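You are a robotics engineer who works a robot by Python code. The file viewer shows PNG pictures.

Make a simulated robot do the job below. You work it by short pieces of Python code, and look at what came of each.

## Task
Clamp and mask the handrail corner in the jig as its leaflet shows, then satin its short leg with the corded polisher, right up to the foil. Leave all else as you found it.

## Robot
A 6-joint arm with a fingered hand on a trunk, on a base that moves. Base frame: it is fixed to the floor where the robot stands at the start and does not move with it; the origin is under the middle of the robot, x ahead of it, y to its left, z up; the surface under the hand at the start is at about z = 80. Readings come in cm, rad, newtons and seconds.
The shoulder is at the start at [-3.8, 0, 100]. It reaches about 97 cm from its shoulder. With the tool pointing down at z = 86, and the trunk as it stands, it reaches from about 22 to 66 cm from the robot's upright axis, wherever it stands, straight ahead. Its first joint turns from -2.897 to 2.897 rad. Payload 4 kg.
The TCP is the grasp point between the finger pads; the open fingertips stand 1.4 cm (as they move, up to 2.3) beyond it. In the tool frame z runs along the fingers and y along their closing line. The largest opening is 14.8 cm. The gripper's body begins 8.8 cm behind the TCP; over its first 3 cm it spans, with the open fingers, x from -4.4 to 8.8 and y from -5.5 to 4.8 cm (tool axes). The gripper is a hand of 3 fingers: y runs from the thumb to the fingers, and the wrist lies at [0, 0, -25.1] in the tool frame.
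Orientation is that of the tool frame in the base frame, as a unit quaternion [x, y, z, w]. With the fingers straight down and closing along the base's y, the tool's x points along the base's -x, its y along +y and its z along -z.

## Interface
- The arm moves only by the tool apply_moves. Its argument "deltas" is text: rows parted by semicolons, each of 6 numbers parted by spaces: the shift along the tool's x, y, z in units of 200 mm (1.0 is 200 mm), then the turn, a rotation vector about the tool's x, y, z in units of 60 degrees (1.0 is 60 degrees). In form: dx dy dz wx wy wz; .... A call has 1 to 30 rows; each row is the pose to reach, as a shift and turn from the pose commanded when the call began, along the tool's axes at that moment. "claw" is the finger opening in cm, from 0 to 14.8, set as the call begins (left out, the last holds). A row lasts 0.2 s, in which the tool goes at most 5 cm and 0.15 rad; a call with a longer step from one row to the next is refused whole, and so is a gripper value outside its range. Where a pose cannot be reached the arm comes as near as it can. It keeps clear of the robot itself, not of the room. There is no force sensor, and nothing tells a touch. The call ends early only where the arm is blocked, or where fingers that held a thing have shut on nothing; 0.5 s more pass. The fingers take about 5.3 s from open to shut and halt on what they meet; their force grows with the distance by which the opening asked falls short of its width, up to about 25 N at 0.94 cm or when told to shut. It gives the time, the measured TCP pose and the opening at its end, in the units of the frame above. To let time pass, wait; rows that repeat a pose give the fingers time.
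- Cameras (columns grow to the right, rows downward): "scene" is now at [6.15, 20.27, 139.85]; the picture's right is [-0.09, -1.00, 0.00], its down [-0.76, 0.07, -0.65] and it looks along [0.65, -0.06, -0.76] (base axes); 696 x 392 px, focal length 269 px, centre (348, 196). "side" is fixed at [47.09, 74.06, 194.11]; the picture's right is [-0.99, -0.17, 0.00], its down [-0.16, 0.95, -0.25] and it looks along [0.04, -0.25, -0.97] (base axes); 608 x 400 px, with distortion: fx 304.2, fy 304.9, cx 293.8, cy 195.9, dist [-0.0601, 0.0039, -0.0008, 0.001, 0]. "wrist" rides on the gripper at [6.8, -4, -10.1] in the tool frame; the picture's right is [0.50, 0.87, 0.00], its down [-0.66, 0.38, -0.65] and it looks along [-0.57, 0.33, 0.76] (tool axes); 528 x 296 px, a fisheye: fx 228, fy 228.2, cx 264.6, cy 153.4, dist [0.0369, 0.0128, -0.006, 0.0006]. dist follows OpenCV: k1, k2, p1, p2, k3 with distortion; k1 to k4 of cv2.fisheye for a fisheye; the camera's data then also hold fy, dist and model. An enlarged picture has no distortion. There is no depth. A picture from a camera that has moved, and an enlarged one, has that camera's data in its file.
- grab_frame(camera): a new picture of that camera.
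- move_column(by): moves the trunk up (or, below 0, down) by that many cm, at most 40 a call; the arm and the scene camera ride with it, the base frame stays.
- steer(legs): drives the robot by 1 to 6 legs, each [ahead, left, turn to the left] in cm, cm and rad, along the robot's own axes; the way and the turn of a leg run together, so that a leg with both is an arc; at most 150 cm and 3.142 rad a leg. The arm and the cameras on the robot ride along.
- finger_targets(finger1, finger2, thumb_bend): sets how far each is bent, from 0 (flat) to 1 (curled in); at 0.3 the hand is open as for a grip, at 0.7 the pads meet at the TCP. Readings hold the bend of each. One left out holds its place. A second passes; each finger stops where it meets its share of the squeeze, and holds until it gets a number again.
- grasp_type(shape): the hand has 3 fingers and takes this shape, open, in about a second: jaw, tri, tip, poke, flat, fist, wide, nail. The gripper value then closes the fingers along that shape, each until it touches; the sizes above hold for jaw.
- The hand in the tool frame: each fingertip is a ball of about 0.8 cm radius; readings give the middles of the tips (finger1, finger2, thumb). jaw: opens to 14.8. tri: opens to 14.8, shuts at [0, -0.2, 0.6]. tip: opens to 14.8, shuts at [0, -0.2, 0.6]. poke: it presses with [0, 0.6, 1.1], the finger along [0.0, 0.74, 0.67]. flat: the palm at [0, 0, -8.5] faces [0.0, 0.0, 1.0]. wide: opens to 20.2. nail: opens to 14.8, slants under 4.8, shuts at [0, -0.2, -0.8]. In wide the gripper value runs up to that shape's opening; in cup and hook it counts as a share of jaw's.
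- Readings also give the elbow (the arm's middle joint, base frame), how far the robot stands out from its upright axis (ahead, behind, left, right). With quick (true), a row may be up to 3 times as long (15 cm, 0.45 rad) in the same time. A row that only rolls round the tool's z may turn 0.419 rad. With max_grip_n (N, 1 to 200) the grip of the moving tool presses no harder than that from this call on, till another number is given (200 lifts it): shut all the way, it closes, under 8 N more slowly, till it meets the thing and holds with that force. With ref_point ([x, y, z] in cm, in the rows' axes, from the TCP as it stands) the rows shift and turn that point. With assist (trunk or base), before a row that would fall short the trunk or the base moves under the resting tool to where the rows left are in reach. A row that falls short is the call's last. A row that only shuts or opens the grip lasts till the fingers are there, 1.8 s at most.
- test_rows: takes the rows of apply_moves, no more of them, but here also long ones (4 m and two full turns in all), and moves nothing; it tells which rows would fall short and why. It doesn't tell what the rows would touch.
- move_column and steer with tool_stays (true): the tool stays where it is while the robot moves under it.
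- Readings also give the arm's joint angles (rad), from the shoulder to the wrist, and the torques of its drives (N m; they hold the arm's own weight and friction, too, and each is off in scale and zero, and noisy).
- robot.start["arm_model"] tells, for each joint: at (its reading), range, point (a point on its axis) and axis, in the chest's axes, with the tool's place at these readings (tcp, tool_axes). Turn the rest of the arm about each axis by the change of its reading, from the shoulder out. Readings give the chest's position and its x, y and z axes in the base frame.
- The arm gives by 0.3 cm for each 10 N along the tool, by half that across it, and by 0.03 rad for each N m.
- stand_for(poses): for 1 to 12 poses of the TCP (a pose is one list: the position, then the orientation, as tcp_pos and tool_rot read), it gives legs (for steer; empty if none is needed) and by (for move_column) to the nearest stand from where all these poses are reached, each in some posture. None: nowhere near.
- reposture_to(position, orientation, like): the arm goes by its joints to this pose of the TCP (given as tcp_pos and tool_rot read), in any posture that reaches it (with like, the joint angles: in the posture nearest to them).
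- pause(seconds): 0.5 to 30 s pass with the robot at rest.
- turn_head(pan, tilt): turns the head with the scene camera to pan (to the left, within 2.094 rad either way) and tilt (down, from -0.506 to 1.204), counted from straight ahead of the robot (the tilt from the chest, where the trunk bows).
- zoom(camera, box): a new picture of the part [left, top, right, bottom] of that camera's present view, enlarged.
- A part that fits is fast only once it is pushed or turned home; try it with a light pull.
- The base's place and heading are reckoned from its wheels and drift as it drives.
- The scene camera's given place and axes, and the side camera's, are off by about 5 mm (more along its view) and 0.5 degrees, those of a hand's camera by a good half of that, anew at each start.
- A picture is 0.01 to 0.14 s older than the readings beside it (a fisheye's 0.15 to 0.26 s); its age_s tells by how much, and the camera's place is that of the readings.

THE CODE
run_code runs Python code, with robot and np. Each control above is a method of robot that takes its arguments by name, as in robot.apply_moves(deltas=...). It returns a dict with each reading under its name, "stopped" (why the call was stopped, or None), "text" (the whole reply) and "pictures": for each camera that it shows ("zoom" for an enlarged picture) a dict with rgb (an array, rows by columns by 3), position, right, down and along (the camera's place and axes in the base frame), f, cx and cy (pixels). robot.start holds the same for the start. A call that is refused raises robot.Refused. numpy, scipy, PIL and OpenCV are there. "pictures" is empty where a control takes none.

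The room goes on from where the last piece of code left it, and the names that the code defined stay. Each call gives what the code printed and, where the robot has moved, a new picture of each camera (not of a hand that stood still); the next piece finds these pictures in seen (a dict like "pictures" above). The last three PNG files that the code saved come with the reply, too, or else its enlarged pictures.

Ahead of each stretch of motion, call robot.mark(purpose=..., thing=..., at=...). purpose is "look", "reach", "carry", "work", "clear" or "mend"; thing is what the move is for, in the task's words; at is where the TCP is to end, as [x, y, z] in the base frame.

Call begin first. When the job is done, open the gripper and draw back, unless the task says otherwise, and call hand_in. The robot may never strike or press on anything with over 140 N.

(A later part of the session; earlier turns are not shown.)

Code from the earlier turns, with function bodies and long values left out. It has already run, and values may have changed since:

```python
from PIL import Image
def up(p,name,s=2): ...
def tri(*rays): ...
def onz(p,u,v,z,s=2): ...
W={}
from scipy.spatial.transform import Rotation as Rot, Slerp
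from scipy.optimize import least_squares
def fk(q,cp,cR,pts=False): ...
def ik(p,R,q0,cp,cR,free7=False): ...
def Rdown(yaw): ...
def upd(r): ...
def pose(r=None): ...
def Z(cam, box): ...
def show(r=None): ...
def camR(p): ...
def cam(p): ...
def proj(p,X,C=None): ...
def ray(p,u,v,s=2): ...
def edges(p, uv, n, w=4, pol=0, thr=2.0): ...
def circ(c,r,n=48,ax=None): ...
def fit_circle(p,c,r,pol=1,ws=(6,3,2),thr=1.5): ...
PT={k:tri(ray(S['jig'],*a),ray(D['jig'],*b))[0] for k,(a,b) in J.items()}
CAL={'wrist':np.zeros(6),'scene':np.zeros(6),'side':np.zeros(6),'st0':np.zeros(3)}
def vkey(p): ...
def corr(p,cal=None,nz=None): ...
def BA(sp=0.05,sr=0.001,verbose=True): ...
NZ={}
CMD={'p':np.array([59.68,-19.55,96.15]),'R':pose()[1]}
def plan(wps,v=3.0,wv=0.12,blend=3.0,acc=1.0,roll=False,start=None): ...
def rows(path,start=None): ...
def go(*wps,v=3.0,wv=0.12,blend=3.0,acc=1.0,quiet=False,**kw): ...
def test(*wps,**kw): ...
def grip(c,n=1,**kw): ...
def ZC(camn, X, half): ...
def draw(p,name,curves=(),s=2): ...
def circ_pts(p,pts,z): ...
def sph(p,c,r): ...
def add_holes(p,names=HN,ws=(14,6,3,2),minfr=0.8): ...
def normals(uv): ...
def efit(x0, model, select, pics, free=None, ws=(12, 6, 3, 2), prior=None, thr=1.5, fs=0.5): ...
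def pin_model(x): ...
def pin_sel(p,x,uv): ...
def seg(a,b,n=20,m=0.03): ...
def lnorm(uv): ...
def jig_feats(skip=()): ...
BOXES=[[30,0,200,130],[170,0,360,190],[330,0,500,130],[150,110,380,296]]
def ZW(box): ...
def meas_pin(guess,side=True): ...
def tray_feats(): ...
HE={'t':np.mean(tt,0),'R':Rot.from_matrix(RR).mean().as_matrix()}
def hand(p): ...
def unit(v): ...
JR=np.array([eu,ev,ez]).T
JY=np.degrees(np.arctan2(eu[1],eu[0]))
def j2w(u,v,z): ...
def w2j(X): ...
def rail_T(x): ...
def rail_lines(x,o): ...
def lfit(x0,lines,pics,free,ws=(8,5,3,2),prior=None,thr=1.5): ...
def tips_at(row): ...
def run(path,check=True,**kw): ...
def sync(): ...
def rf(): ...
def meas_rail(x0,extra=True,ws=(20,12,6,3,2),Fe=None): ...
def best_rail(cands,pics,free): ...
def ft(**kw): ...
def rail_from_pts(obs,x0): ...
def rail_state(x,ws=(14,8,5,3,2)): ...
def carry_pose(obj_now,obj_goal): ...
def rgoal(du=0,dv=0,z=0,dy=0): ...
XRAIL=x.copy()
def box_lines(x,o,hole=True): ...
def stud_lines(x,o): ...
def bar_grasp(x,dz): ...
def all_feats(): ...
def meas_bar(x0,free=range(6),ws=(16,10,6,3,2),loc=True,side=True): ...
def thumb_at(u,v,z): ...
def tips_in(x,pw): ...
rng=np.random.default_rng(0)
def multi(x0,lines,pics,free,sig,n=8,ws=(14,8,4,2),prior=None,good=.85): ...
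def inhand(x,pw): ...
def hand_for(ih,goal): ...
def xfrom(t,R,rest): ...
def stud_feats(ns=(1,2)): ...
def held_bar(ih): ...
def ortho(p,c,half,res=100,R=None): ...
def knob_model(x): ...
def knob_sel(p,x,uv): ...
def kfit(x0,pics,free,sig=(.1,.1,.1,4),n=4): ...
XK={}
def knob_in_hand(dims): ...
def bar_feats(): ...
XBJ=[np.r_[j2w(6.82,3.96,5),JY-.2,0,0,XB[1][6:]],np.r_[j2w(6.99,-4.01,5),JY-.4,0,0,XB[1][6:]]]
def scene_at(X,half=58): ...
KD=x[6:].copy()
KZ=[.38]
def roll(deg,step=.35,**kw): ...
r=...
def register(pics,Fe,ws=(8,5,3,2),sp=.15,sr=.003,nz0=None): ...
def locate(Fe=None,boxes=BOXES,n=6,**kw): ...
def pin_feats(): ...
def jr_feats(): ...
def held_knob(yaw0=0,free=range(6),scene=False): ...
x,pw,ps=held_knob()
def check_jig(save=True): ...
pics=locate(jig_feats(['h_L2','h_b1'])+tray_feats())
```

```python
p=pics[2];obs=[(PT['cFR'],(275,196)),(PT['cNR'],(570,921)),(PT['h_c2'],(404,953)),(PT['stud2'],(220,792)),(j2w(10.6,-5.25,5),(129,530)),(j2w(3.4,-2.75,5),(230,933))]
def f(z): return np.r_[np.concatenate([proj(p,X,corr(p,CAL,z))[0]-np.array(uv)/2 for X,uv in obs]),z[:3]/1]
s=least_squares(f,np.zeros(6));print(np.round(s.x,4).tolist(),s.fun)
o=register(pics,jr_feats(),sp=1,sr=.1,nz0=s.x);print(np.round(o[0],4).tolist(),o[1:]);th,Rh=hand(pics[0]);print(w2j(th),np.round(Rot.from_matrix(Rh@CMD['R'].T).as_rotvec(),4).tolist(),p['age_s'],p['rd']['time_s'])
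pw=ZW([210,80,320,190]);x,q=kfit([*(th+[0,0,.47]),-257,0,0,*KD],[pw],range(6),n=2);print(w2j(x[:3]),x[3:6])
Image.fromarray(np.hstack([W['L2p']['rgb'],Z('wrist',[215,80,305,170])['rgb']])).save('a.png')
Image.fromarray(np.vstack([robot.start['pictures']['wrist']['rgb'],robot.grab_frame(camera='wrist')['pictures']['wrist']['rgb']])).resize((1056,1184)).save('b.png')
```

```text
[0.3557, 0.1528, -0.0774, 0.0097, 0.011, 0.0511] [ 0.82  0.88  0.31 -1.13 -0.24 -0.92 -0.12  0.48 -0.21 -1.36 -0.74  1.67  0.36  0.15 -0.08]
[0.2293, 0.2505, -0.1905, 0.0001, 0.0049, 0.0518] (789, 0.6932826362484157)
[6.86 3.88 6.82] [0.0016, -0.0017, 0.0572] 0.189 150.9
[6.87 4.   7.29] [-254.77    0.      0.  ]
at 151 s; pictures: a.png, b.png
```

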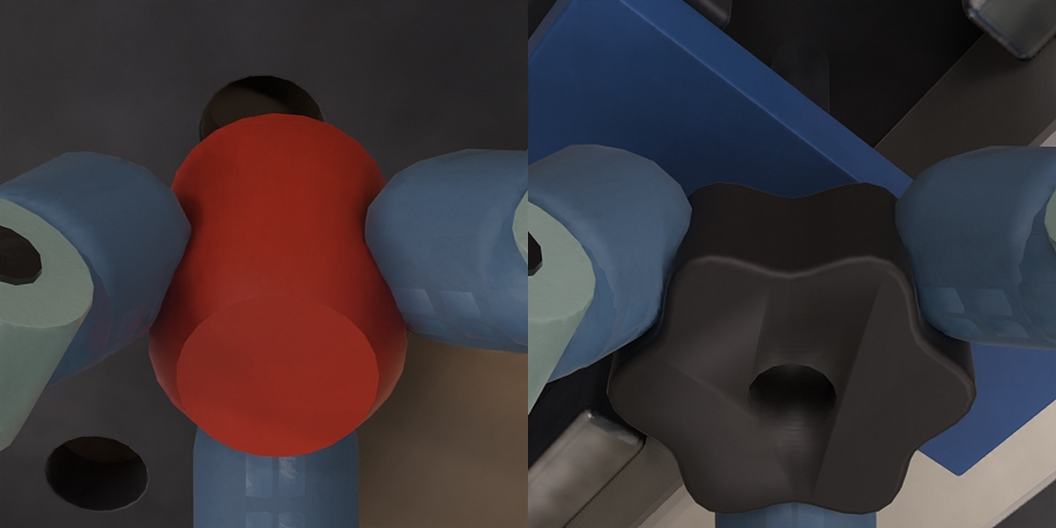

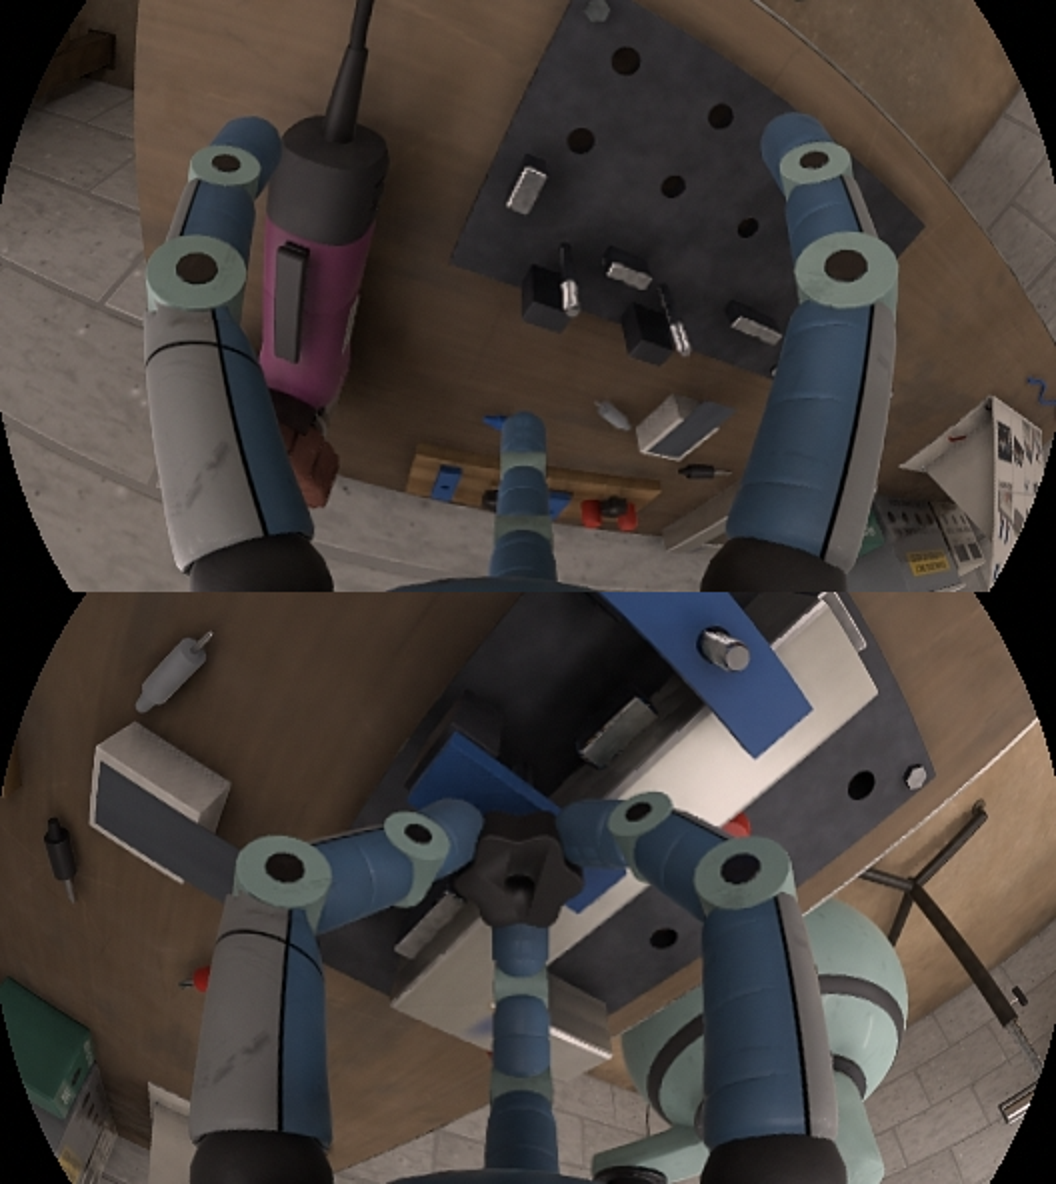

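```python
def roll(deg,step=.4,tail=(.2,.06),**kw):
    a=abs(np.radians(deg));tail=[t for t in tail] if a>.6 else [min(.04,a/3)];n=int(np.ceil((a-sum(tail))/step));inc=[(a-sum(tail))/n]*n+tail;R0_=CMD['R']
    path=[(CMD['p'].copy(),R0_@Rot.from_euler('z',np.sign(deg)*t).as_matrix()) for t in np.cumsum(inc)]
    r=run(path,**kw);print('  roll',deg,'q7',r['joint angles'][6],'tau',r['joint torques'],'lag %.3f'%Rot.from_matrix(pose()[1].T@CMD['R']).as_rotvec()[2],'tips',r['fingertips']);return r
def regrip(p,back=300,f=15):
    r=upd(robot.apply_moves(deltas='0 0 0 0 0 0; '+rows([(p,CMD['R'])]),claw=4.6));CMD['p']=np.array(p)
    roll(-back);r=upd(robot.apply_moves(deltas='0 0 0 0 0 0',claw=0,max_grip_n=f));print('  width',r['gripper_width'])
robot.mark(purpose="work", thing="first star knob", at=j2w(6.92,3.9,7.1).tolist())
regrip(j2w(6.92,3.9,7.1));r=roll(300);KZ[0]=.25;x,pw,ps=held_knob()
draw(pw,'a.png',[knob_model(x)]+[f[1] for f in bar_feats()],s=1)
```

```text
roll -300 q7 -2.48 tau [0.93, -10.62, -0.52, -5.88, 0.03, -0.1, 0.12] lag 0.002 tips [[2.66, 1.39, 0.54], [-2.67, 1.53, 0.59], [-0.02, -3.07, 0.67]]
  width 2.58
  roll 300 q7 2.749 tau [3.23, -12.05, -0.37, -6.75, -0.32, 0.04, 0.18] lag -0.002 tips [[1.65, 0.99, 0.46], [-1.84, 0.88, 0.59], [-0.06, -2.05, 0.46]]
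locate [-0.1025, 0.1859, -0.1912, 0.0021, 0.0024, 0.0005] 805 0.73
knob [6.861, 3.991, 7.203] yaw -258.6 rel -0.7 [-0.0, 0.001] (134, 0.72) hand [6.84 3.95 6.86] cmd [6.92 3.9  7.1 ]
at 161 s; pictures: scene, wrist, side, a.png
```

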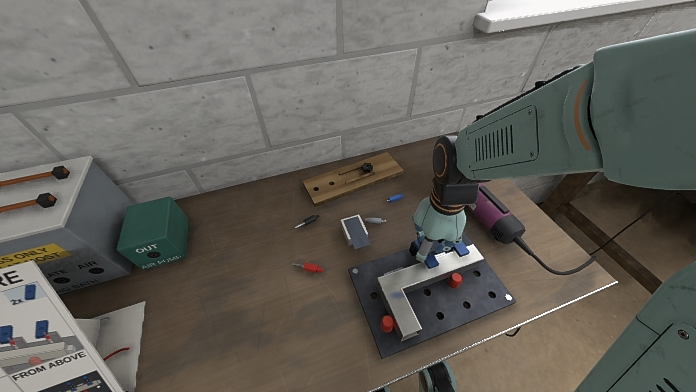

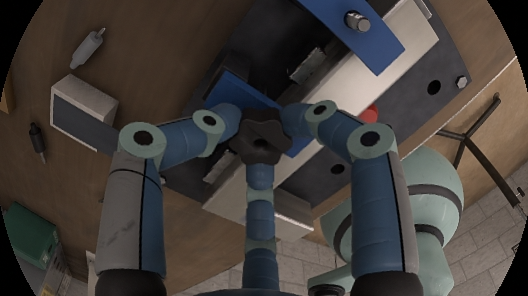

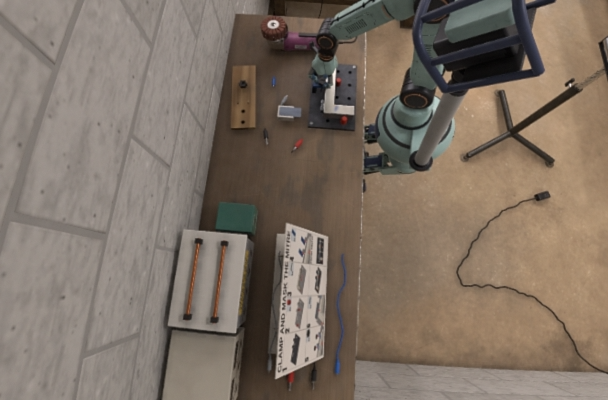

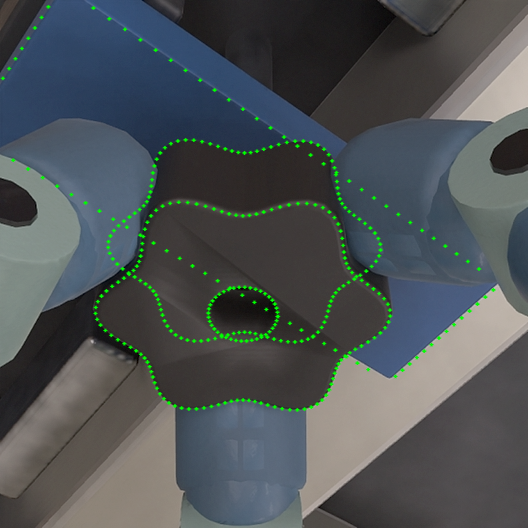

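```python
def stroke(parts,lim=.3):
    for d in parts:
        r=roll(d)
        if r['joint torques'][6]-.12>lim or Rot.from_matrix(pose()[1].T@CMD['R']).as_rotvec()[2]>.02: return True
    return False
regrip(j2w(6.92,3.92,6.95));t=stroke([180,120]);x,pw,ps=held_knob()
if not t:
    regrip(j2w(6.92,3.92,6.85),f=25);t=stroke([60]*5,.2);x,pw,ps=held_knob()
draw(pw,'a.png',[knob_model(x)]+[f[1] for f in bar_feats()],s=1)
```

```text
roll -300 q7 -2.489 tau [1.7, -10.11, -0.49, -6.08, 0.11, -0.1, 0.13] lag 0.003 tips [[2.78, 1.54, 0.54], [-2.7, 1.63, 0.58], [0.03, -3.12, 0.6]]
  width 2.5
  roll 180 q7 0.66 tau [3.69, -12.44, -0.42, -7.51, -0.36, 0.07, 0.08] lag 0.002 tips [[1.85, 1.02, 0.59], [-1.76, 1.01, 0.62], [0.0, -2.03, 0.61]]
  roll 120 q7 2.745 tau [2.42, -13.41, -0.49, -6.99, -0.35, 0.27, 0.18] lag 0.006 tips [[1.73, 0.95, 0.47], [-1.89, 1.04, 0.61], [-0.03, -2.11, 0.58]]
locate [-0.1169, 0.0248, -0.0599, 0.0031, 0.0026, -0.0021] 779 0.73
knob [6.851, 3.99, 7.092] yaw -259.1 rel -1.3 [-0.008, -0.003] (133, 0.76) hand [6.8  3.94 6.73] cmd [6.92 3.92 6.95]
  roll -300 q7 -2.482 tau [1.29, -11.23, -0.43, -5.65, 0.09, -0.04, 0.13] lag -0.001 tips [[2.7, 1.47, 0.63], [-2.75, 1.51, 0.55], [0.06, -3.08, 0.63]]
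  width 2.57
  roll 60 q7 -1.428 tau [0.89, -12.2, -0.54, -6.89, -0.09, -0.06, 0.14] lag -0.001 tips [[1.79, 0.97, 0.47], [-1.75, 1.11, 0.51], [-0.03, -1.87, 0.6]]
  roll 60 q7 -0.389 tau [1.96, -12.2, -0.36, -7.38, -0.16, -0.66, 0.16] lag -0.001 tips [[1.79, 0.97, 0.47], [-1.75, 1.02, 0.48], [-0.03, -1.87, 0.6]]
  roll 60 q7 0.656 tau [3.1, -11.87, -0.56, -6.58, -0.37, -0.11, 0.18] lag -0.001 tips [[1.79, 0.97, 0.47], [-1.75, 1.02, 0.48], [-0.03, -1.87, 0.6]]
  roll 60 q7 1.707 tau [3.58, -13.53, -0.61, -7.29, -0.33, 0.04, 0.15] lag -0.005 tips [[1.79, 0.97, 0.47], [-1.77, 1.0, 0.63], [-0.03, -1.87, 0.6]]
  roll 60 q7 2.759 tau [1.23, -12.42, -0.57, -6.4, 0.13, -0.05, 0.13] lag 0.002 tips [[1.79, 0.97, 0.47], [-1.77, 1.0, 0.63], [-0.05, -1.92, 0.65]]
locate [-0.205, 0.0621, -0.035, 0.0063, 0.0016, -0.0018] 767 0.71
knob [6.857, 4.004, 6.978] yaw -258.8 rel -0.8 [-0.002, -0.0] (132, 0.82) hand [6.86 3.97 6.56] cmd [6.92 3.92 6.85]
at 186 s; pictures: scene, wrist, side, a.png
```

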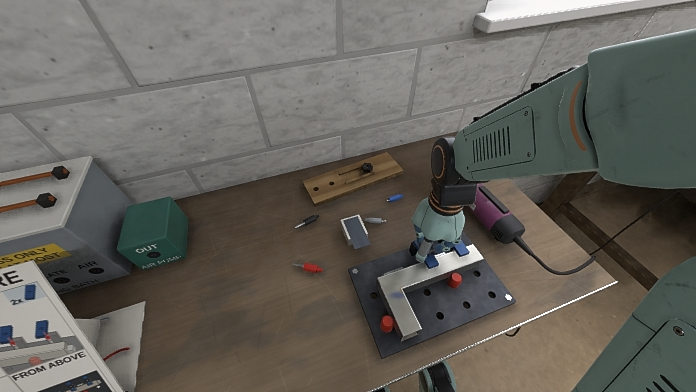

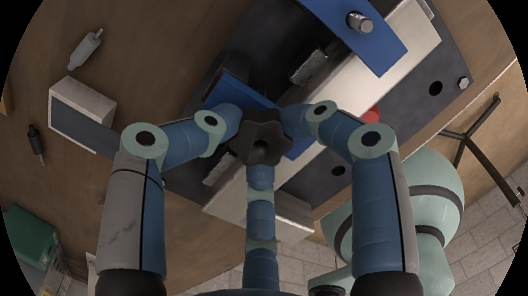

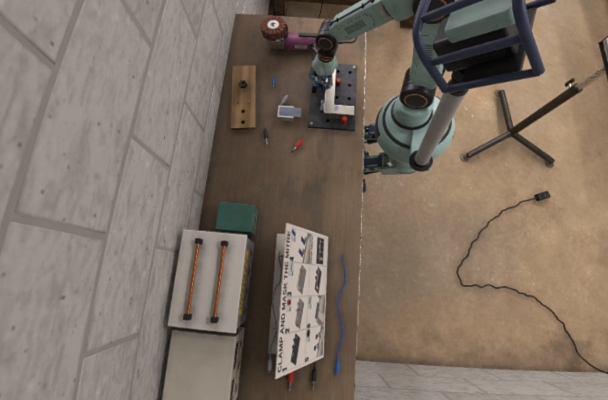

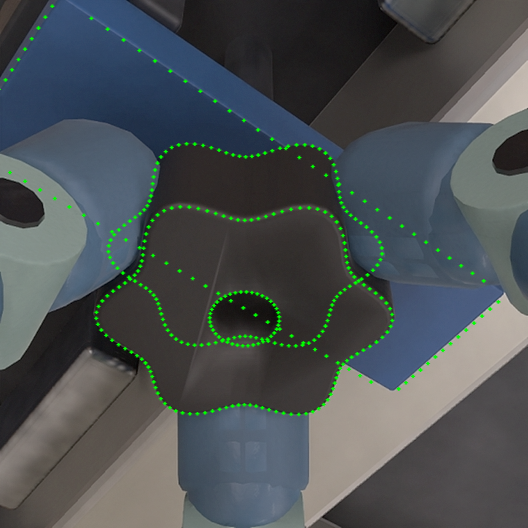

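```python
regrip(j2w(6.92,3.94,6.72),f=25);t=stroke([60]*5,.12);x,pw,ps=held_knob()
draw(pw,'a.png',[knob_model(x)]+[f[1] for f in bar_feats()],s=1)
```

```text
roll -300 q7 -2.477 tau [0.82, -10.42, -0.35, -6.09, 0.11, 0.04, 0.12] lag 0.002 tips [[2.74, 1.54, 0.55], [-2.72, 1.53, 0.56], [0.0, -3.1, 0.55]]
  width 2.52
  roll 60 q7 -1.433 tau [1.01, -12.2, -0.33, -6.61, -0.07, -0.22, 0.17] lag 0.001 tips [[1.81, 0.97, 0.47], [-1.65, 1.1, 0.56], [0.01, -1.98, 0.57]]
  roll 60 q7 -0.391 tau [2.19, -11.57, -0.43, -7.45, -0.28, -0.33, 0.17] lag 0.003 tips [[1.81, 0.97, 0.47], [-1.72, 1.01, 0.6], [-0.06, -1.93, 0.59]]
  roll 60 q7 0.663 tau [2.09, -11.35, -0.6, -6.58, -0.36, 0.04, 0.17] lag -0.003 tips [[1.68, 0.99, 0.54], [-1.72, 1.01, 0.6], [0.04, -1.99, 0.62]]
  roll 60 q7 1.703 tau [1.39, -12.02, -0.57, -6.73, -0.16, -0.16, 0.15] lag -0.001 tips [[1.68, 0.99, 0.54], [-1.72, 1.01, 0.6], [0.04, -1.99, 0.62]]
  roll 60 q7 2.756 tau [3.86, -12.47, -0.62, -7.19, -0.37, -0.16, 0.59] lag 0.009 tips [[2.01, 0.76, 0.46], [-1.39, 1.31, 0.61], [0.04, -1.99, 0.62]]
locate [-0.1318, -0.0597, -0.089, 0.008, -0.0015, 0.0018] 772 0.69
knob [6.869, 4.024, 6.902] yaw -245.3 rel 12.1 [0.002, 0.004] (130, 0.78) hand [6.83 4.17 6.43] cmd [6.92 3.94 6.72]
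at 199 s; pictures: scene, wrist, side, a.png
```

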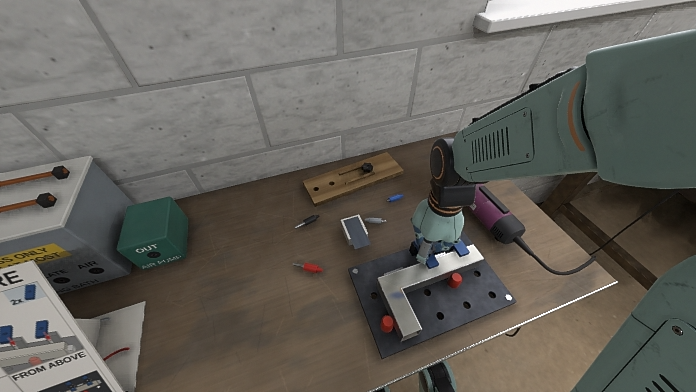

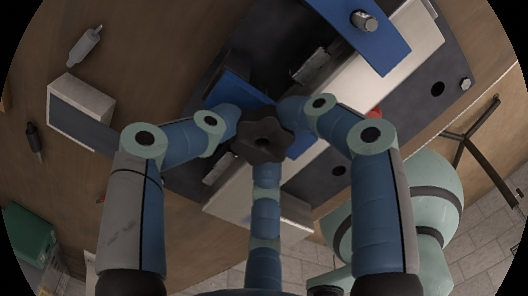

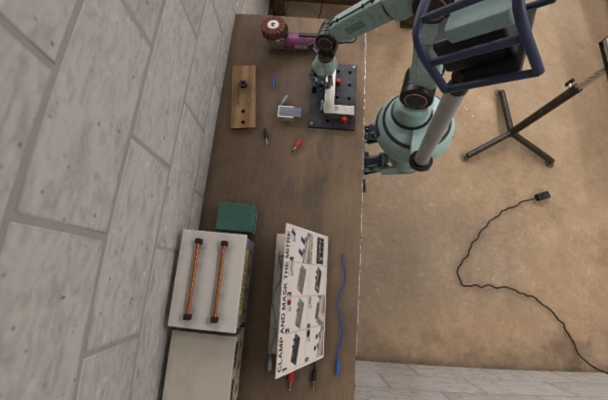

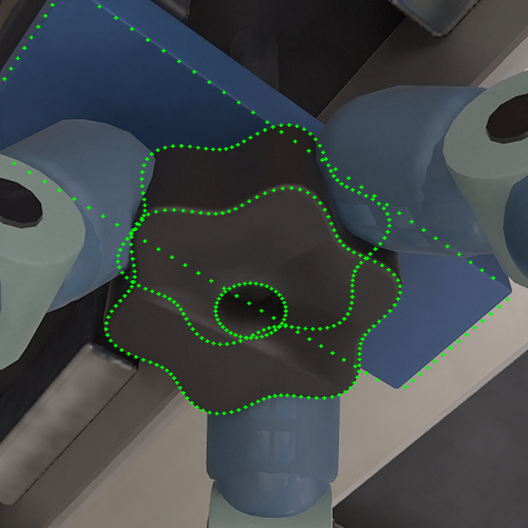

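```python
r=roll(12);x,pw,ps=held_knob(yaw0=20)
draw(pw,'a.png',[knob_model(x)]+[f[1] for f in bar_feats()],s=1)
```

```text
roll 12 q7 2.953 tau [4.76, -12.91, -0.35, -6.89, -0.59, 0.05, 0.79] lag 0.008 tips [[2.01, 0.76, 0.46], [-1.41, 1.13, 0.56], [0.04, -1.99, 0.62]]
locate [-0.1605, 0.1575, -0.1861, 0.0027, 0.0024, 0.0065] 702 0.79
knob [6.883, 4.014, 6.912] yaw -256.3 rel 12.8 [-0.001, 0.003] (134, 0.72) hand [6.87 4.16 6.45] cmd [6.92 3.94 6.72]
at 200 s; pictures: scene, wrist, side, a.png
```

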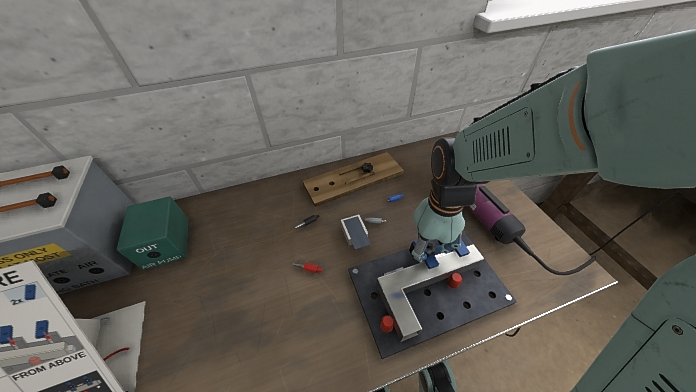

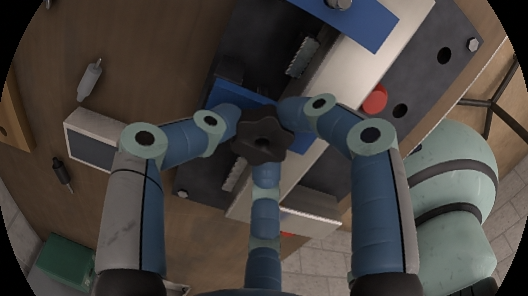

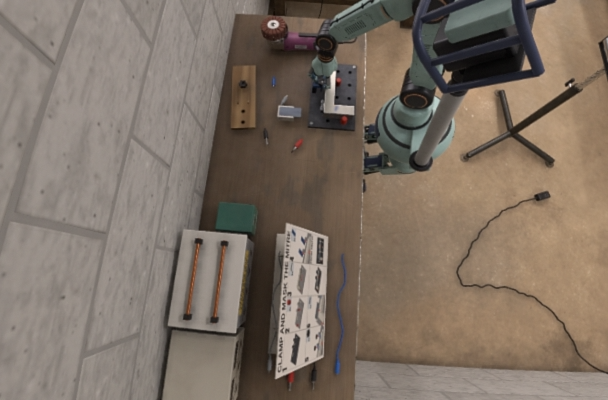

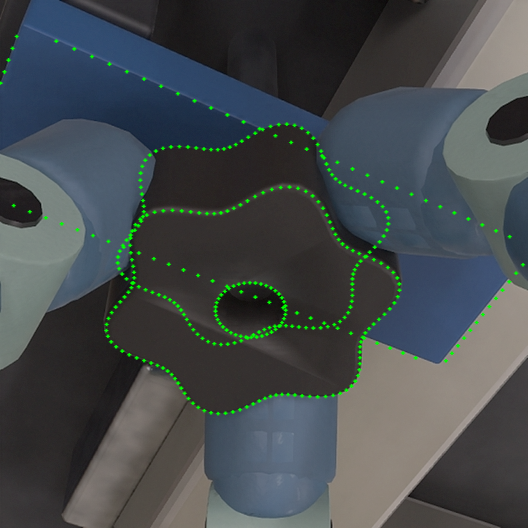

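```python
yc=np.degrees(np.arctan2(CMD['R'][1,1],CMD['R'][0,1]))-90;back=(43.7-yc)%360;print(yc,back)
regrip(j2w(6.92,3.96,6.62),back=back,f=25)
for d in (25,10,10,10):
    r=roll(d);x,pw,ps=held_knob(yaw0=13)
    yh=np.degrees(np.arctan2(CMD['R'][1,1],CMD['R'][0,1]))-90
    if r['joint torques'][6]>1.15 or x[3]-yh>22: break
draw(pw,'a.png',[knob_model(x)]+[f[1] for f in bar_feats()],s=1)
```

```text
-269.9999999999999 313.6999999999999
  roll -313.6999999999999 q7 -2.503 tau [0.86, -10.83, -0.46, -5.74, 0.04, -0.05, 0.11] lag -0.000 tips [[2.72, 1.56, 0.69], [-2.68, 1.62, 0.57], [-0.04, -3.15, 0.63]]
  width 2.81
  roll 25 q7 -2.07 tau [4.45, -12.9, -0.47, -3.9, -0.29, 1.8, 0.73] lag 0.007 tips [[2.17, 0.49, 0.45], [-1.09, 1.56, 0.42], [-0.05, -1.96, 0.46]]
locate [0.2853, 0.0054, -0.0219, 0.0033, 0.0035, 0.005] 837 0.72
knob [6.954, 4.017, 6.909] yaw 42.9 rel 23.4 [-0.001, 0.004] (133, 0.75) hand [7.24 4.07 6.34] cmd [6.92 3.96 6.62]
at 208 s; pictures: scene, wrist, side, a.png
```

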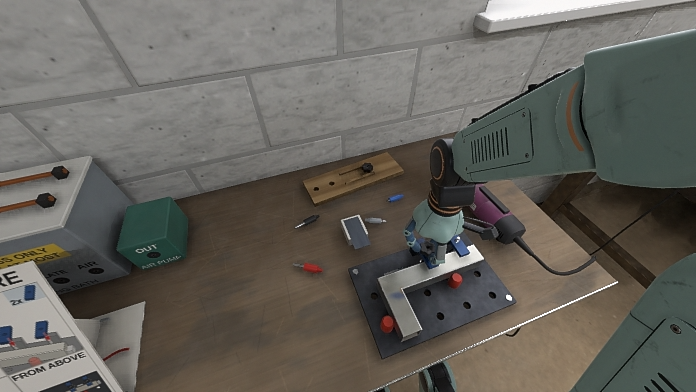

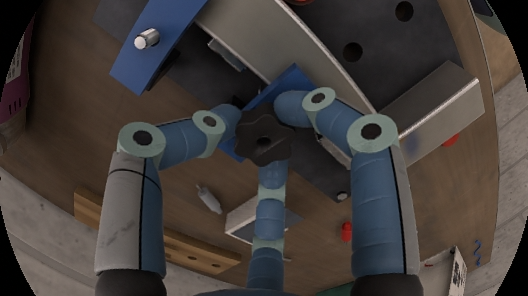

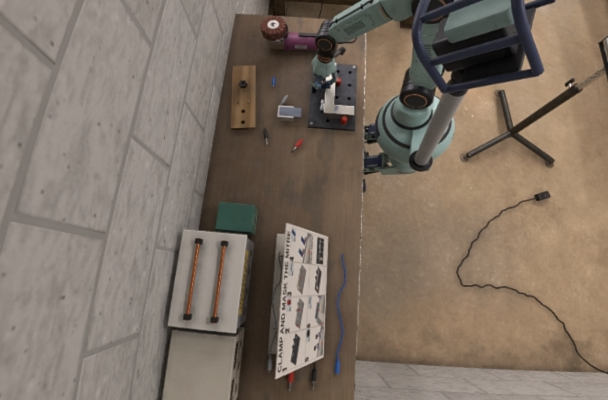

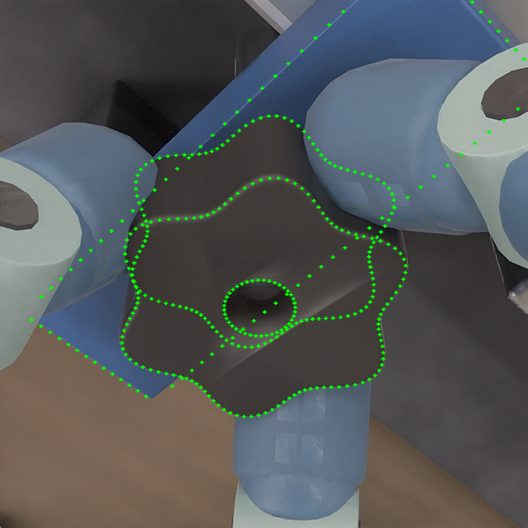

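```python
r=roll(15);x,pw,ps=held_knob(yaw0=32)
draw(pw,'a.png',[knob_model(x)]+[f[1] for f in bar_feats()],s=1)
```

```text
roll 15 q7 -1.831 tau [2.73, -12.73, -0.51, -4.42, 0.55, 1.58, 1.06] lag 0.025 tips [[2.09, 0.51, 0.46], [-1.24, 1.55, 0.39], [-0.05, -1.96, 0.46]]
locate [0.1877, 0.0912, -0.1234, 0.0021, 0.0027, -0.0007] 806 0.71
knob [6.953, 4.003, 6.92] yaw 30.2 rel 25.0 [0.005, 0.014] (130, 0.78) hand [7.19 3.98 6.36] cmd [6.92 3.96 6.62]
at 208 s; pictures: scene, wrist, side, a.png
```

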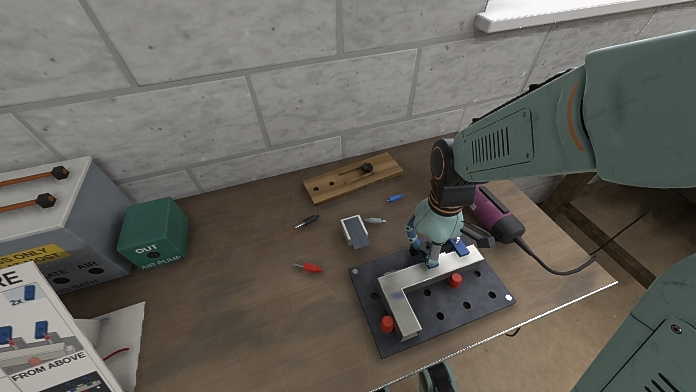

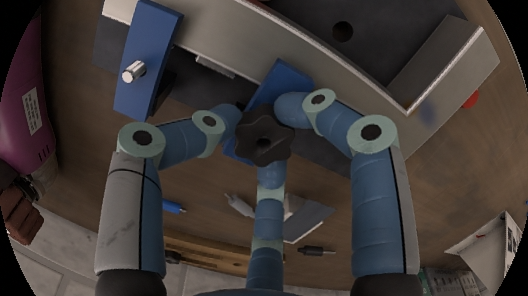

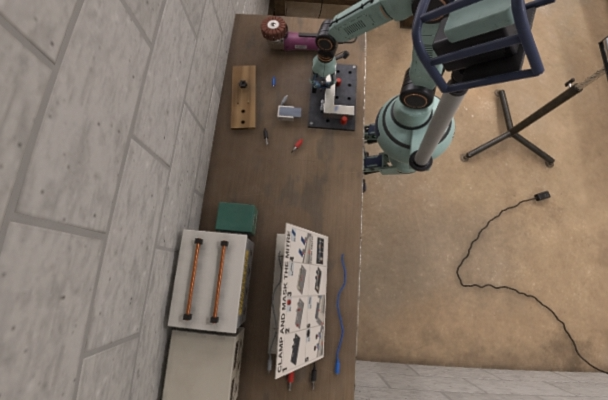

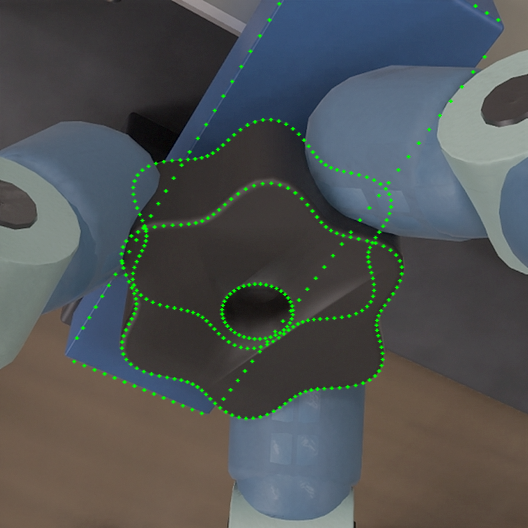

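```python
r=roll(16);x,pw,ps=held_knob(yaw0=27)
draw(pw,'a.png',[knob_model(x)]+[f[1] for f in bar_feats()],s=1)
```

```text
roll 16 q7 -1.559 tau [1.08, -12.44, -0.53, -5.14, 1.02, 1.15, 1.41] lag 0.028 tips [[2.09, 0.51, 0.46], [-1.24, 1.55, 0.39], [-0.05, -1.96, 0.46]]
locate [0.1824, 0.0077, -0.0316, 0.0039, -0.0056, 0.0052] 883 0.72
knob [6.958, 4.0, 6.899] yaw 16.3 rel 26.7 [-0.003, 0.005] (132, 0.7) hand [7.15 3.91 6.37] cmd [6.92 3.96 6.62]
at 209 s; pictures: scene, wrist, side, a.png
```

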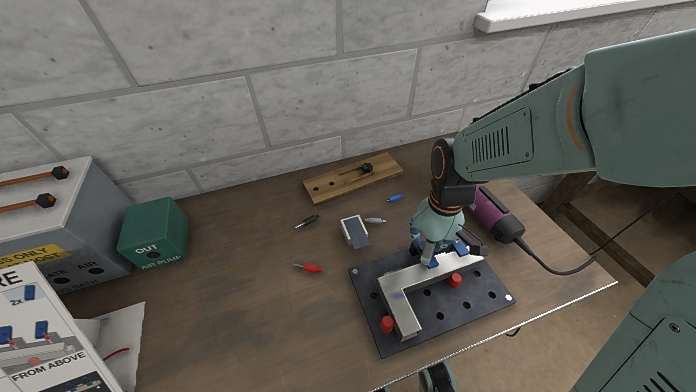

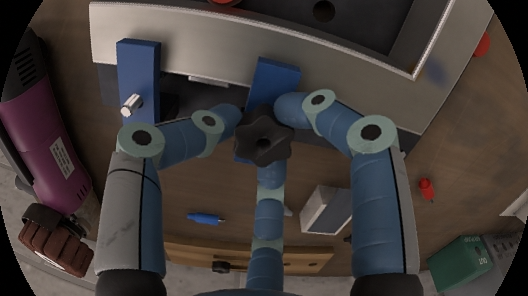

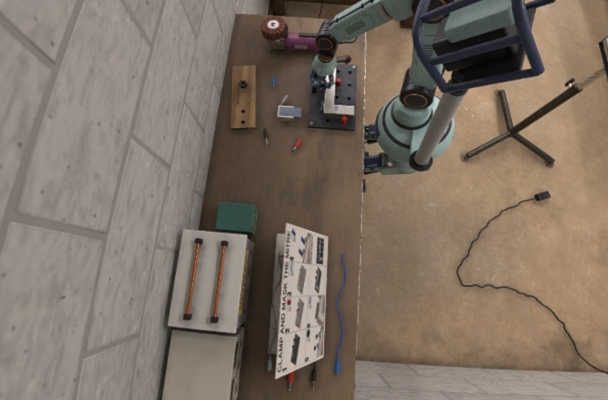

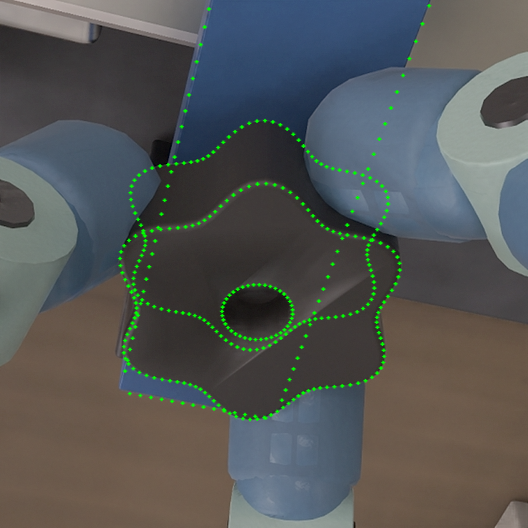

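```python
robot.mark(purpose="clear", thing="first star knob", at=(CMD['p']+[0,0,5]).tolist())
go((CMD['p'],10),wv=.1,acc=3,claw=4.6,quiet=True)
g=XK[2][:3]+[0,0,.25]
robot.mark(purpose="reach", thing="second star knob", at=g.tolist())
go((CMD['p']+[0,0,5],None),(g+[0,0,6],10),(g+[0,0,2.2],10),v=3,blend=2.5)
locate(all_feats());pw=ZW([205,60,325,180]);pd=ZC('side',g,50)
x,q=kfit(np.r_[XK[2][:6],KD],[pw,pd],range(4));th,Rh=hand(pw);print(x,q,th-x[:3]);draw(pw,'a.png',[knob_model(x)],s=1)
xm,bs=check_jig()
```

```text
t 215.3 tcp [81.82  1.51 86.04] yaw 10.10 zax [0.0022, -0.0018, -1.0] w 4.82 stopped None
  q [0.016, 0.801, 0.0, 0.857, 0.0, 1.281, -1.761] tau [1.1, -26.37, -0.53, -7.13, 0.03, -0.08, 0.1] 
  bend [0.58, 0.58, 0.57] tips [[2.73, 1.56, 0.59], [-2.67, 1.61, 0.5], [0.08, -3.02, 0.58]] chest [10.98, 2.57, 100.71]
  meas-cmd [0.06 0.05 0.06] [-0.0018, -0.0022, 0.0017]
locate [0.0148, -0.0287, 0.052, 0.0028, 0.0003, -0.0082] 154 0.95
[81.8   1.5  83.47  9.84  0.    0.    1.59  0.18  1.36  0.42  0.  ] (276, 0.48) [-0.11  0.04  2.49]
rail [ 5.32 16.5   0.  ] 0.11 (372, 0.81) (174, 0.8045977011494253)
bar [6.83 3.97 5.  ] -0.58 (241, 0.84)
bar [ 7.01 -4.    5.  ] -0.44 (149, 0.88)
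at 215 s; pictures: scene, wrist, side, a.png, b.png, c.png
```

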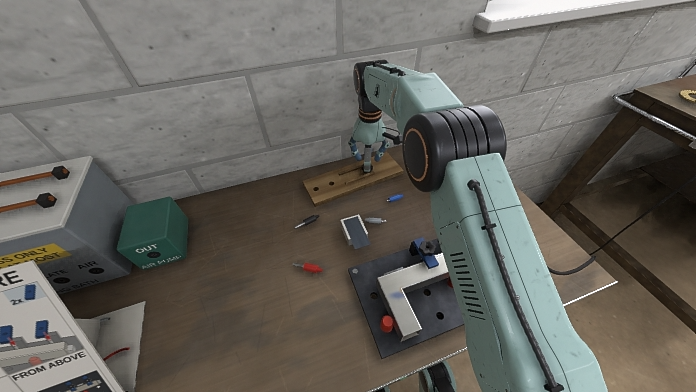

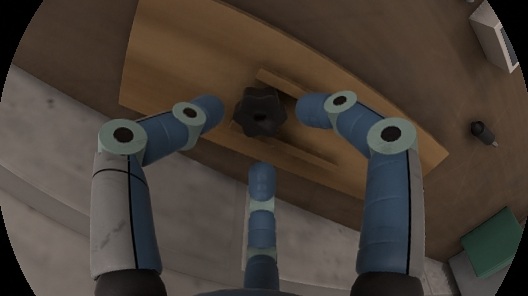

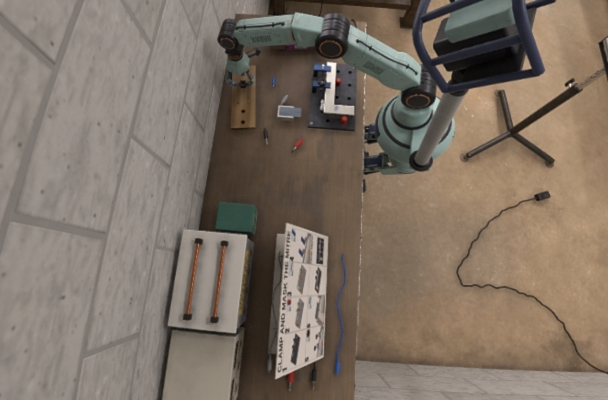

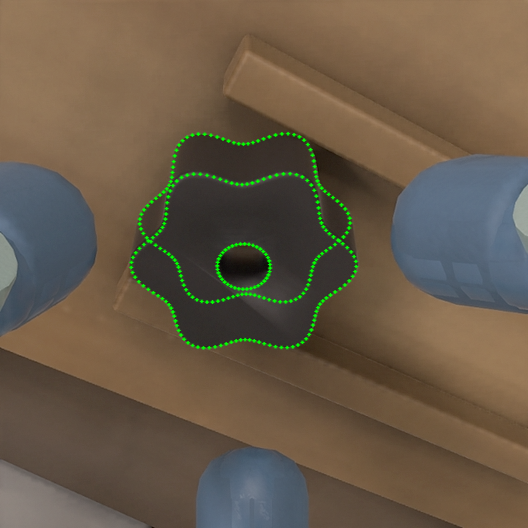

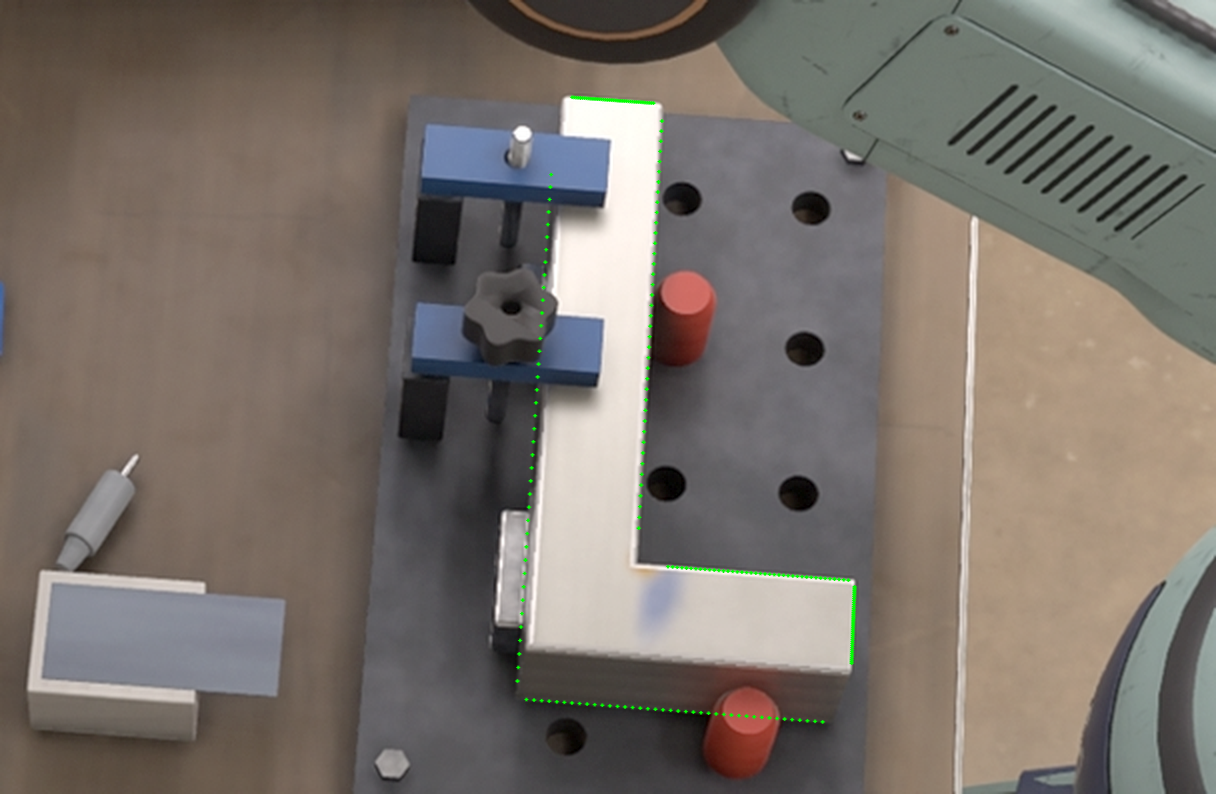

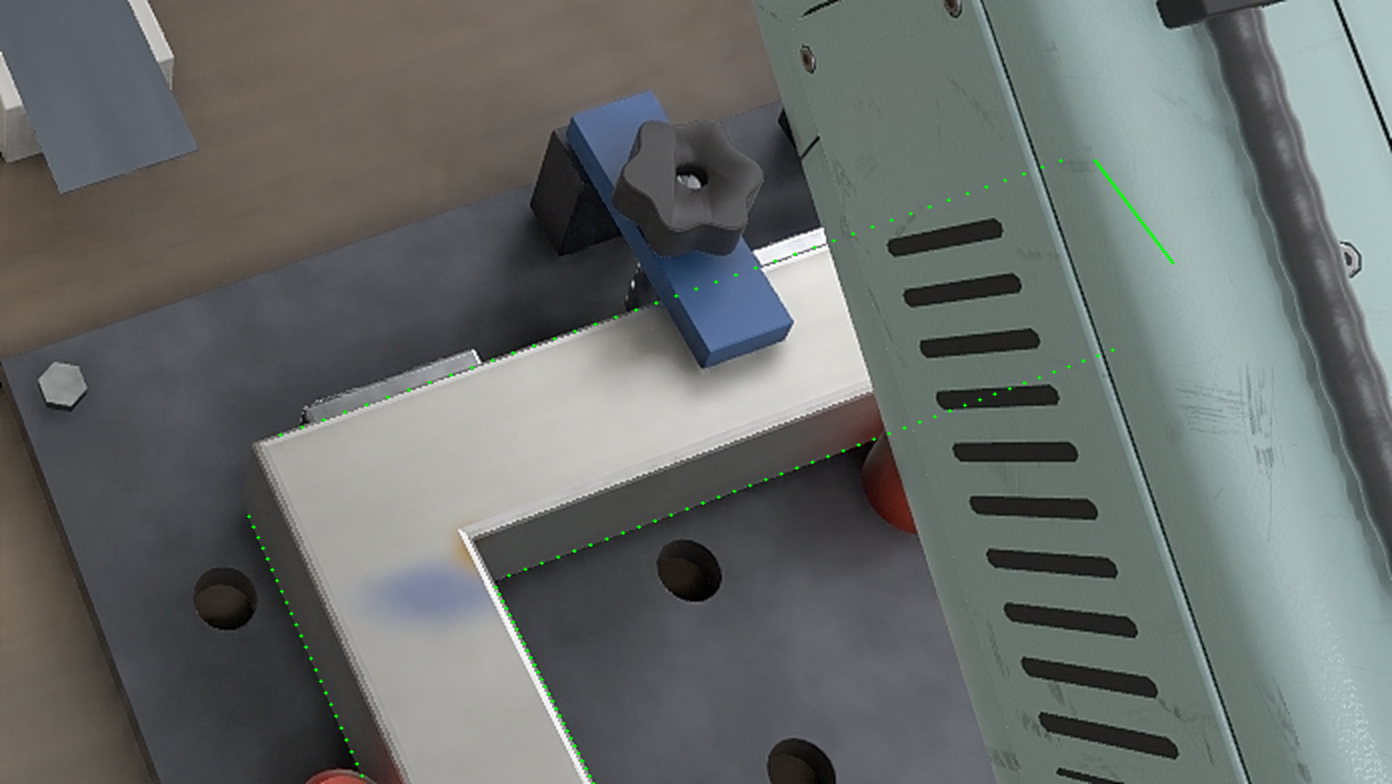

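```python
XBJ[0]=bs[0]
go((CMD['p']+x[:3]-th+[0,0,.3],x[3]),v=1,acc=.5)
locate(all_feats());pw=ZW([205,70,325,190]);x,q=kfit(x,[pw],range(4));th,Rh=hand(pw);print(x,q,th-x[:3]);assert np.abs(th-x[:3]-[0,0,.3]).max()<.35
grip(0,1,max_grip_n=12)
x,pw=knob_in_hand(KD);ih=inhand(x,pw);KZ[0]=-ih[0][2]
assert abs(ih[0][2])<.4
tg=j2w(6.91,-4.1,8.7)-Rdown(50)@ih[0]
robot.mark(purpose="carry", thing="second star knob", at=(tg-[0,0,1.2]).tolist())
go((CMD['p']+[0,0,6.5],None),(tg+[0,0,2.5],50),(tg,50),v=2.8,blend=3)
x,pw,ps=held_knob(scene=True);t,R=rail_T(x);print('bottom',w2j(t-1.9*R[:,2]))
draw(pw,'a.png',[knob_model(x)]+[f[1] for f in bar_feats()],s=1);draw(ps,'b.png',[knob_model(x)[::3]],s=1)
```

```text
t 216.8 tcp [81.79  1.39 83.88] yaw 10.10 zax [0.0022, -0.0018, -1.0] w 4.79 stopped None
  q [0.016, 0.822, 0.0, 0.88, 0.0, 1.241, -1.763] tau [0.85, -23.78, -0.31, -6.8, 0.12, -0.11, 0.06] 
  bend [0.58, 0.58, 0.57] tips [[2.74, 1.47, 0.46], [-2.67, 1.61, 0.5], [0.08, -3.02, 0.58]] chest [10.96, 2.57, 100.71]
  meas-cmd [-0.07 -0.03  0.09] [-0.0018, -0.0022, 0.0045]
locate [-0.0256, 0.1397, -0.0821, 0.0031, 0.0003, -0.0071] 125 0.96
[81.81  1.49 83.48  9.79  0.    0.    1.59  0.18  1.36  0.42  0.  ] (138, 0.68) [-0.13  0.02  0.19]
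t 218.3 tcp [81.83  1.42 83.87] yaw 10.10 zax [0.0022, -0.0018, -1.0] w 2.61 stopped None
  q [0.016, 0.82, 0.0, 0.881, 0.002, 1.237, -1.763] tau [1.47, -24.26, -0.4, -6.12, -0.24, 0.12, 0.13] 
  bend [0.64, 0.63, 0.63] tips [[1.71, 1.0, 0.49], [-1.78, 1.1, 0.65], [-0.03, -1.99, 0.61]] chest [10.96, 2.57, 100.71]
knob in hand [-0.09  0.02  0.22] -0.3250300398126207 [-0.01  0.01] (116, 0.75)
t 222.5 tcp [ 49.46 -10.19  90.12] yaw 49.80 zax [0.0, 0.0, -1.0] w 2.61 stopped None
  q [0.379, -0.014, 0.0, 2.164, 0.096, 0.808, -2.88] tau [1.02, -11.55, -0.5, -6.03, -0.02, -0.06, 0.14] 
  bend [0.64, 0.63, 0.63] tips [[1.71, 1.0, 0.49], [-1.93, 1.08, 0.64], [-0.03, -1.99, 0.61]] chest [10.98, 2.56, 100.71]
  meas-cmd [-0.09 -0.03 -0.05] [0.0, 0.0, -0.0035]
locate [0.1242, 0.1767, 0.049, 0.0021, 0.0012, 0.0004] 781 0.72
knob [6.787, -4.017, 8.712] yaw 50.3 rel 0.3 [0.017, 0.014] (260, 0.47) hand [ 6.74 -4.07  8.9 ] cmd [ 6.86 -4.18  8.92]
bottom [ 6.75 -4.01  6.81]
at 223 s; pictures: scene, wrist, side, a.png, b.png
```

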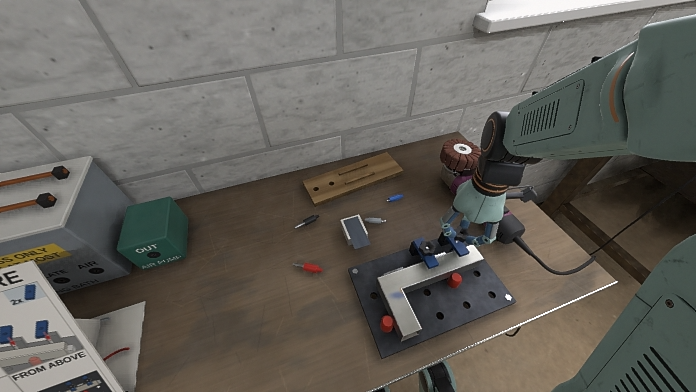

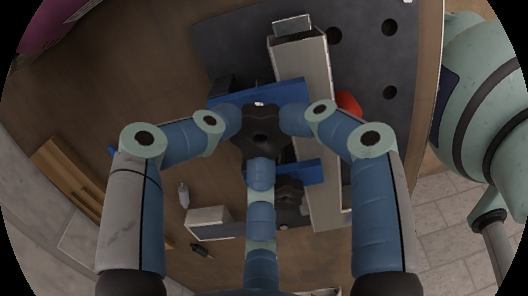

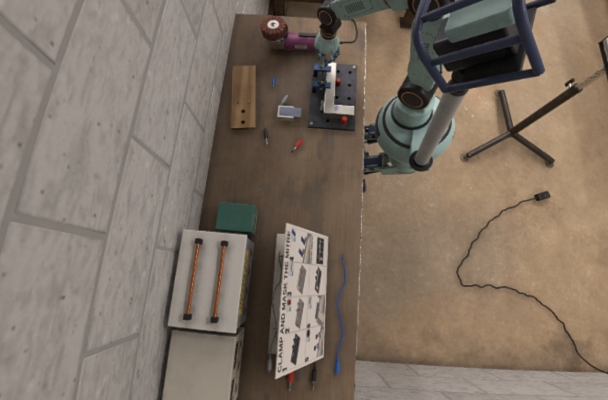

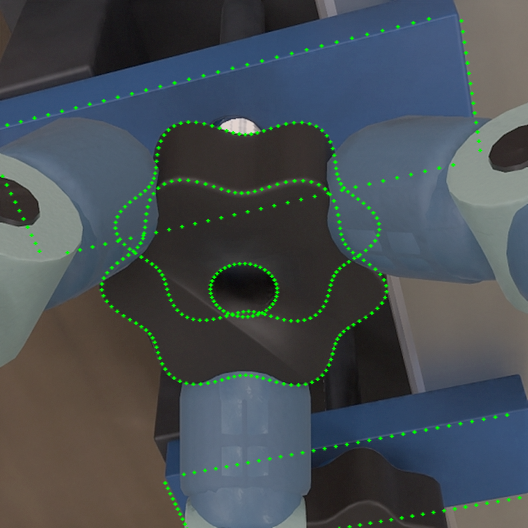

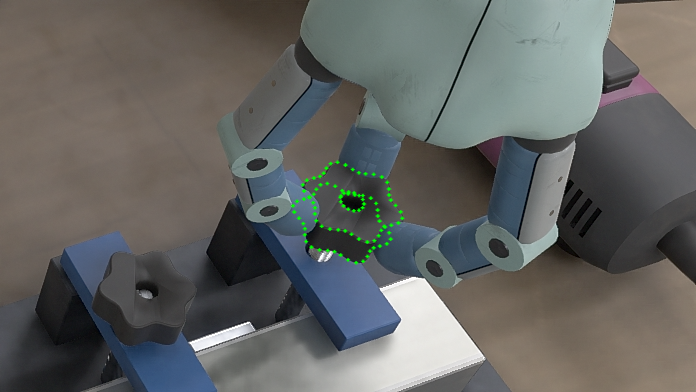

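```python
d=JR@[.14,.01,0]
go((CMD['p']+d-[0,0,.2],None),(CMD['p']+d-[0,0,.75],None),v=.35,acc=.3,blend=.1)
x,pw,ps=held_knob()
assert w2j(x[:3])[2]<8.15
go((CMD['p']-[0,0,w2j(x[:3])[2]-7.17],None),v=.35,acc=.3)
x,pw,ps=held_knob()
draw(pw,'a.png',[knob_model(x)]+[f[1] for f in bar_feats()],s=1)
```

```text
t 223.6 tcp [ 49.62 -10.09  89.47] yaw 49.80 zax [0.0, 0.0, -1.0] w 2.61 stopped None
  q [0.374, 0.002, 0.0, 2.168, 0.096, 0.791, -2.876] tau [2.06, -11.71, -0.51, -6.1, 0.07, -0.11, 0.09] 
  bend [0.64, 0.63, 0.63] tips [[1.71, 1.0, 0.49], [-1.93, 1.08, 0.64], [-0.03, -1.99, 0.61]] chest [10.98, 2.57, 100.71]
  meas-cmd [-0.07  0.05  0.05] [0.0, 0.0, -0.0035]
locate [-0.0031, 0.1756, 0.0958, 0.002, 0.0002, 0.0015] 736 0.67
knob [6.977, -3.965, 7.965] yaw 49.9 rel -0.1 [0.012, 0.014] (120, 0.65) hand [ 6.92 -4.01  8.15] cmd [ 7.   -4.17  8.17]
t 224.5 tcp [ 49.73 -10.14  88.88] yaw 49.80 zax [0.0008, -0.0018, -1.0] w 2.65 stopped None
  q [0.372, 0.012, 0.0, 2.173, 0.099, 0.773, -2.878] tau [0.98, -9.53, -0.56, -5.71, 0.11, -0.61, 0.13] 
  bend [0.64, 0.63, 0.63] tips [[1.71, 1.0, 0.49], [-1.78, 1.11, 0.5], [-0.04, -1.94, 0.51]] chest [10.94, 2.52, 100.71]
  meas-cmd [0.04 0.   0.25] [-0.0018, -0.0008, -0.0035]
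locate [-0.0435, 0.1891, -0.0255, 0.0009, 0.0011, 0.0006] 728 0.68
knob [6.923, -3.934, 7.407] yaw 49.8 rel -0.2 [0.003, 0.005] (124, 0.6) hand [ 6.89 -4.01  7.56] cmd [ 7.   -4.17  7.37]
at 224 s; pictures: scene, wrist, side, a.png
```

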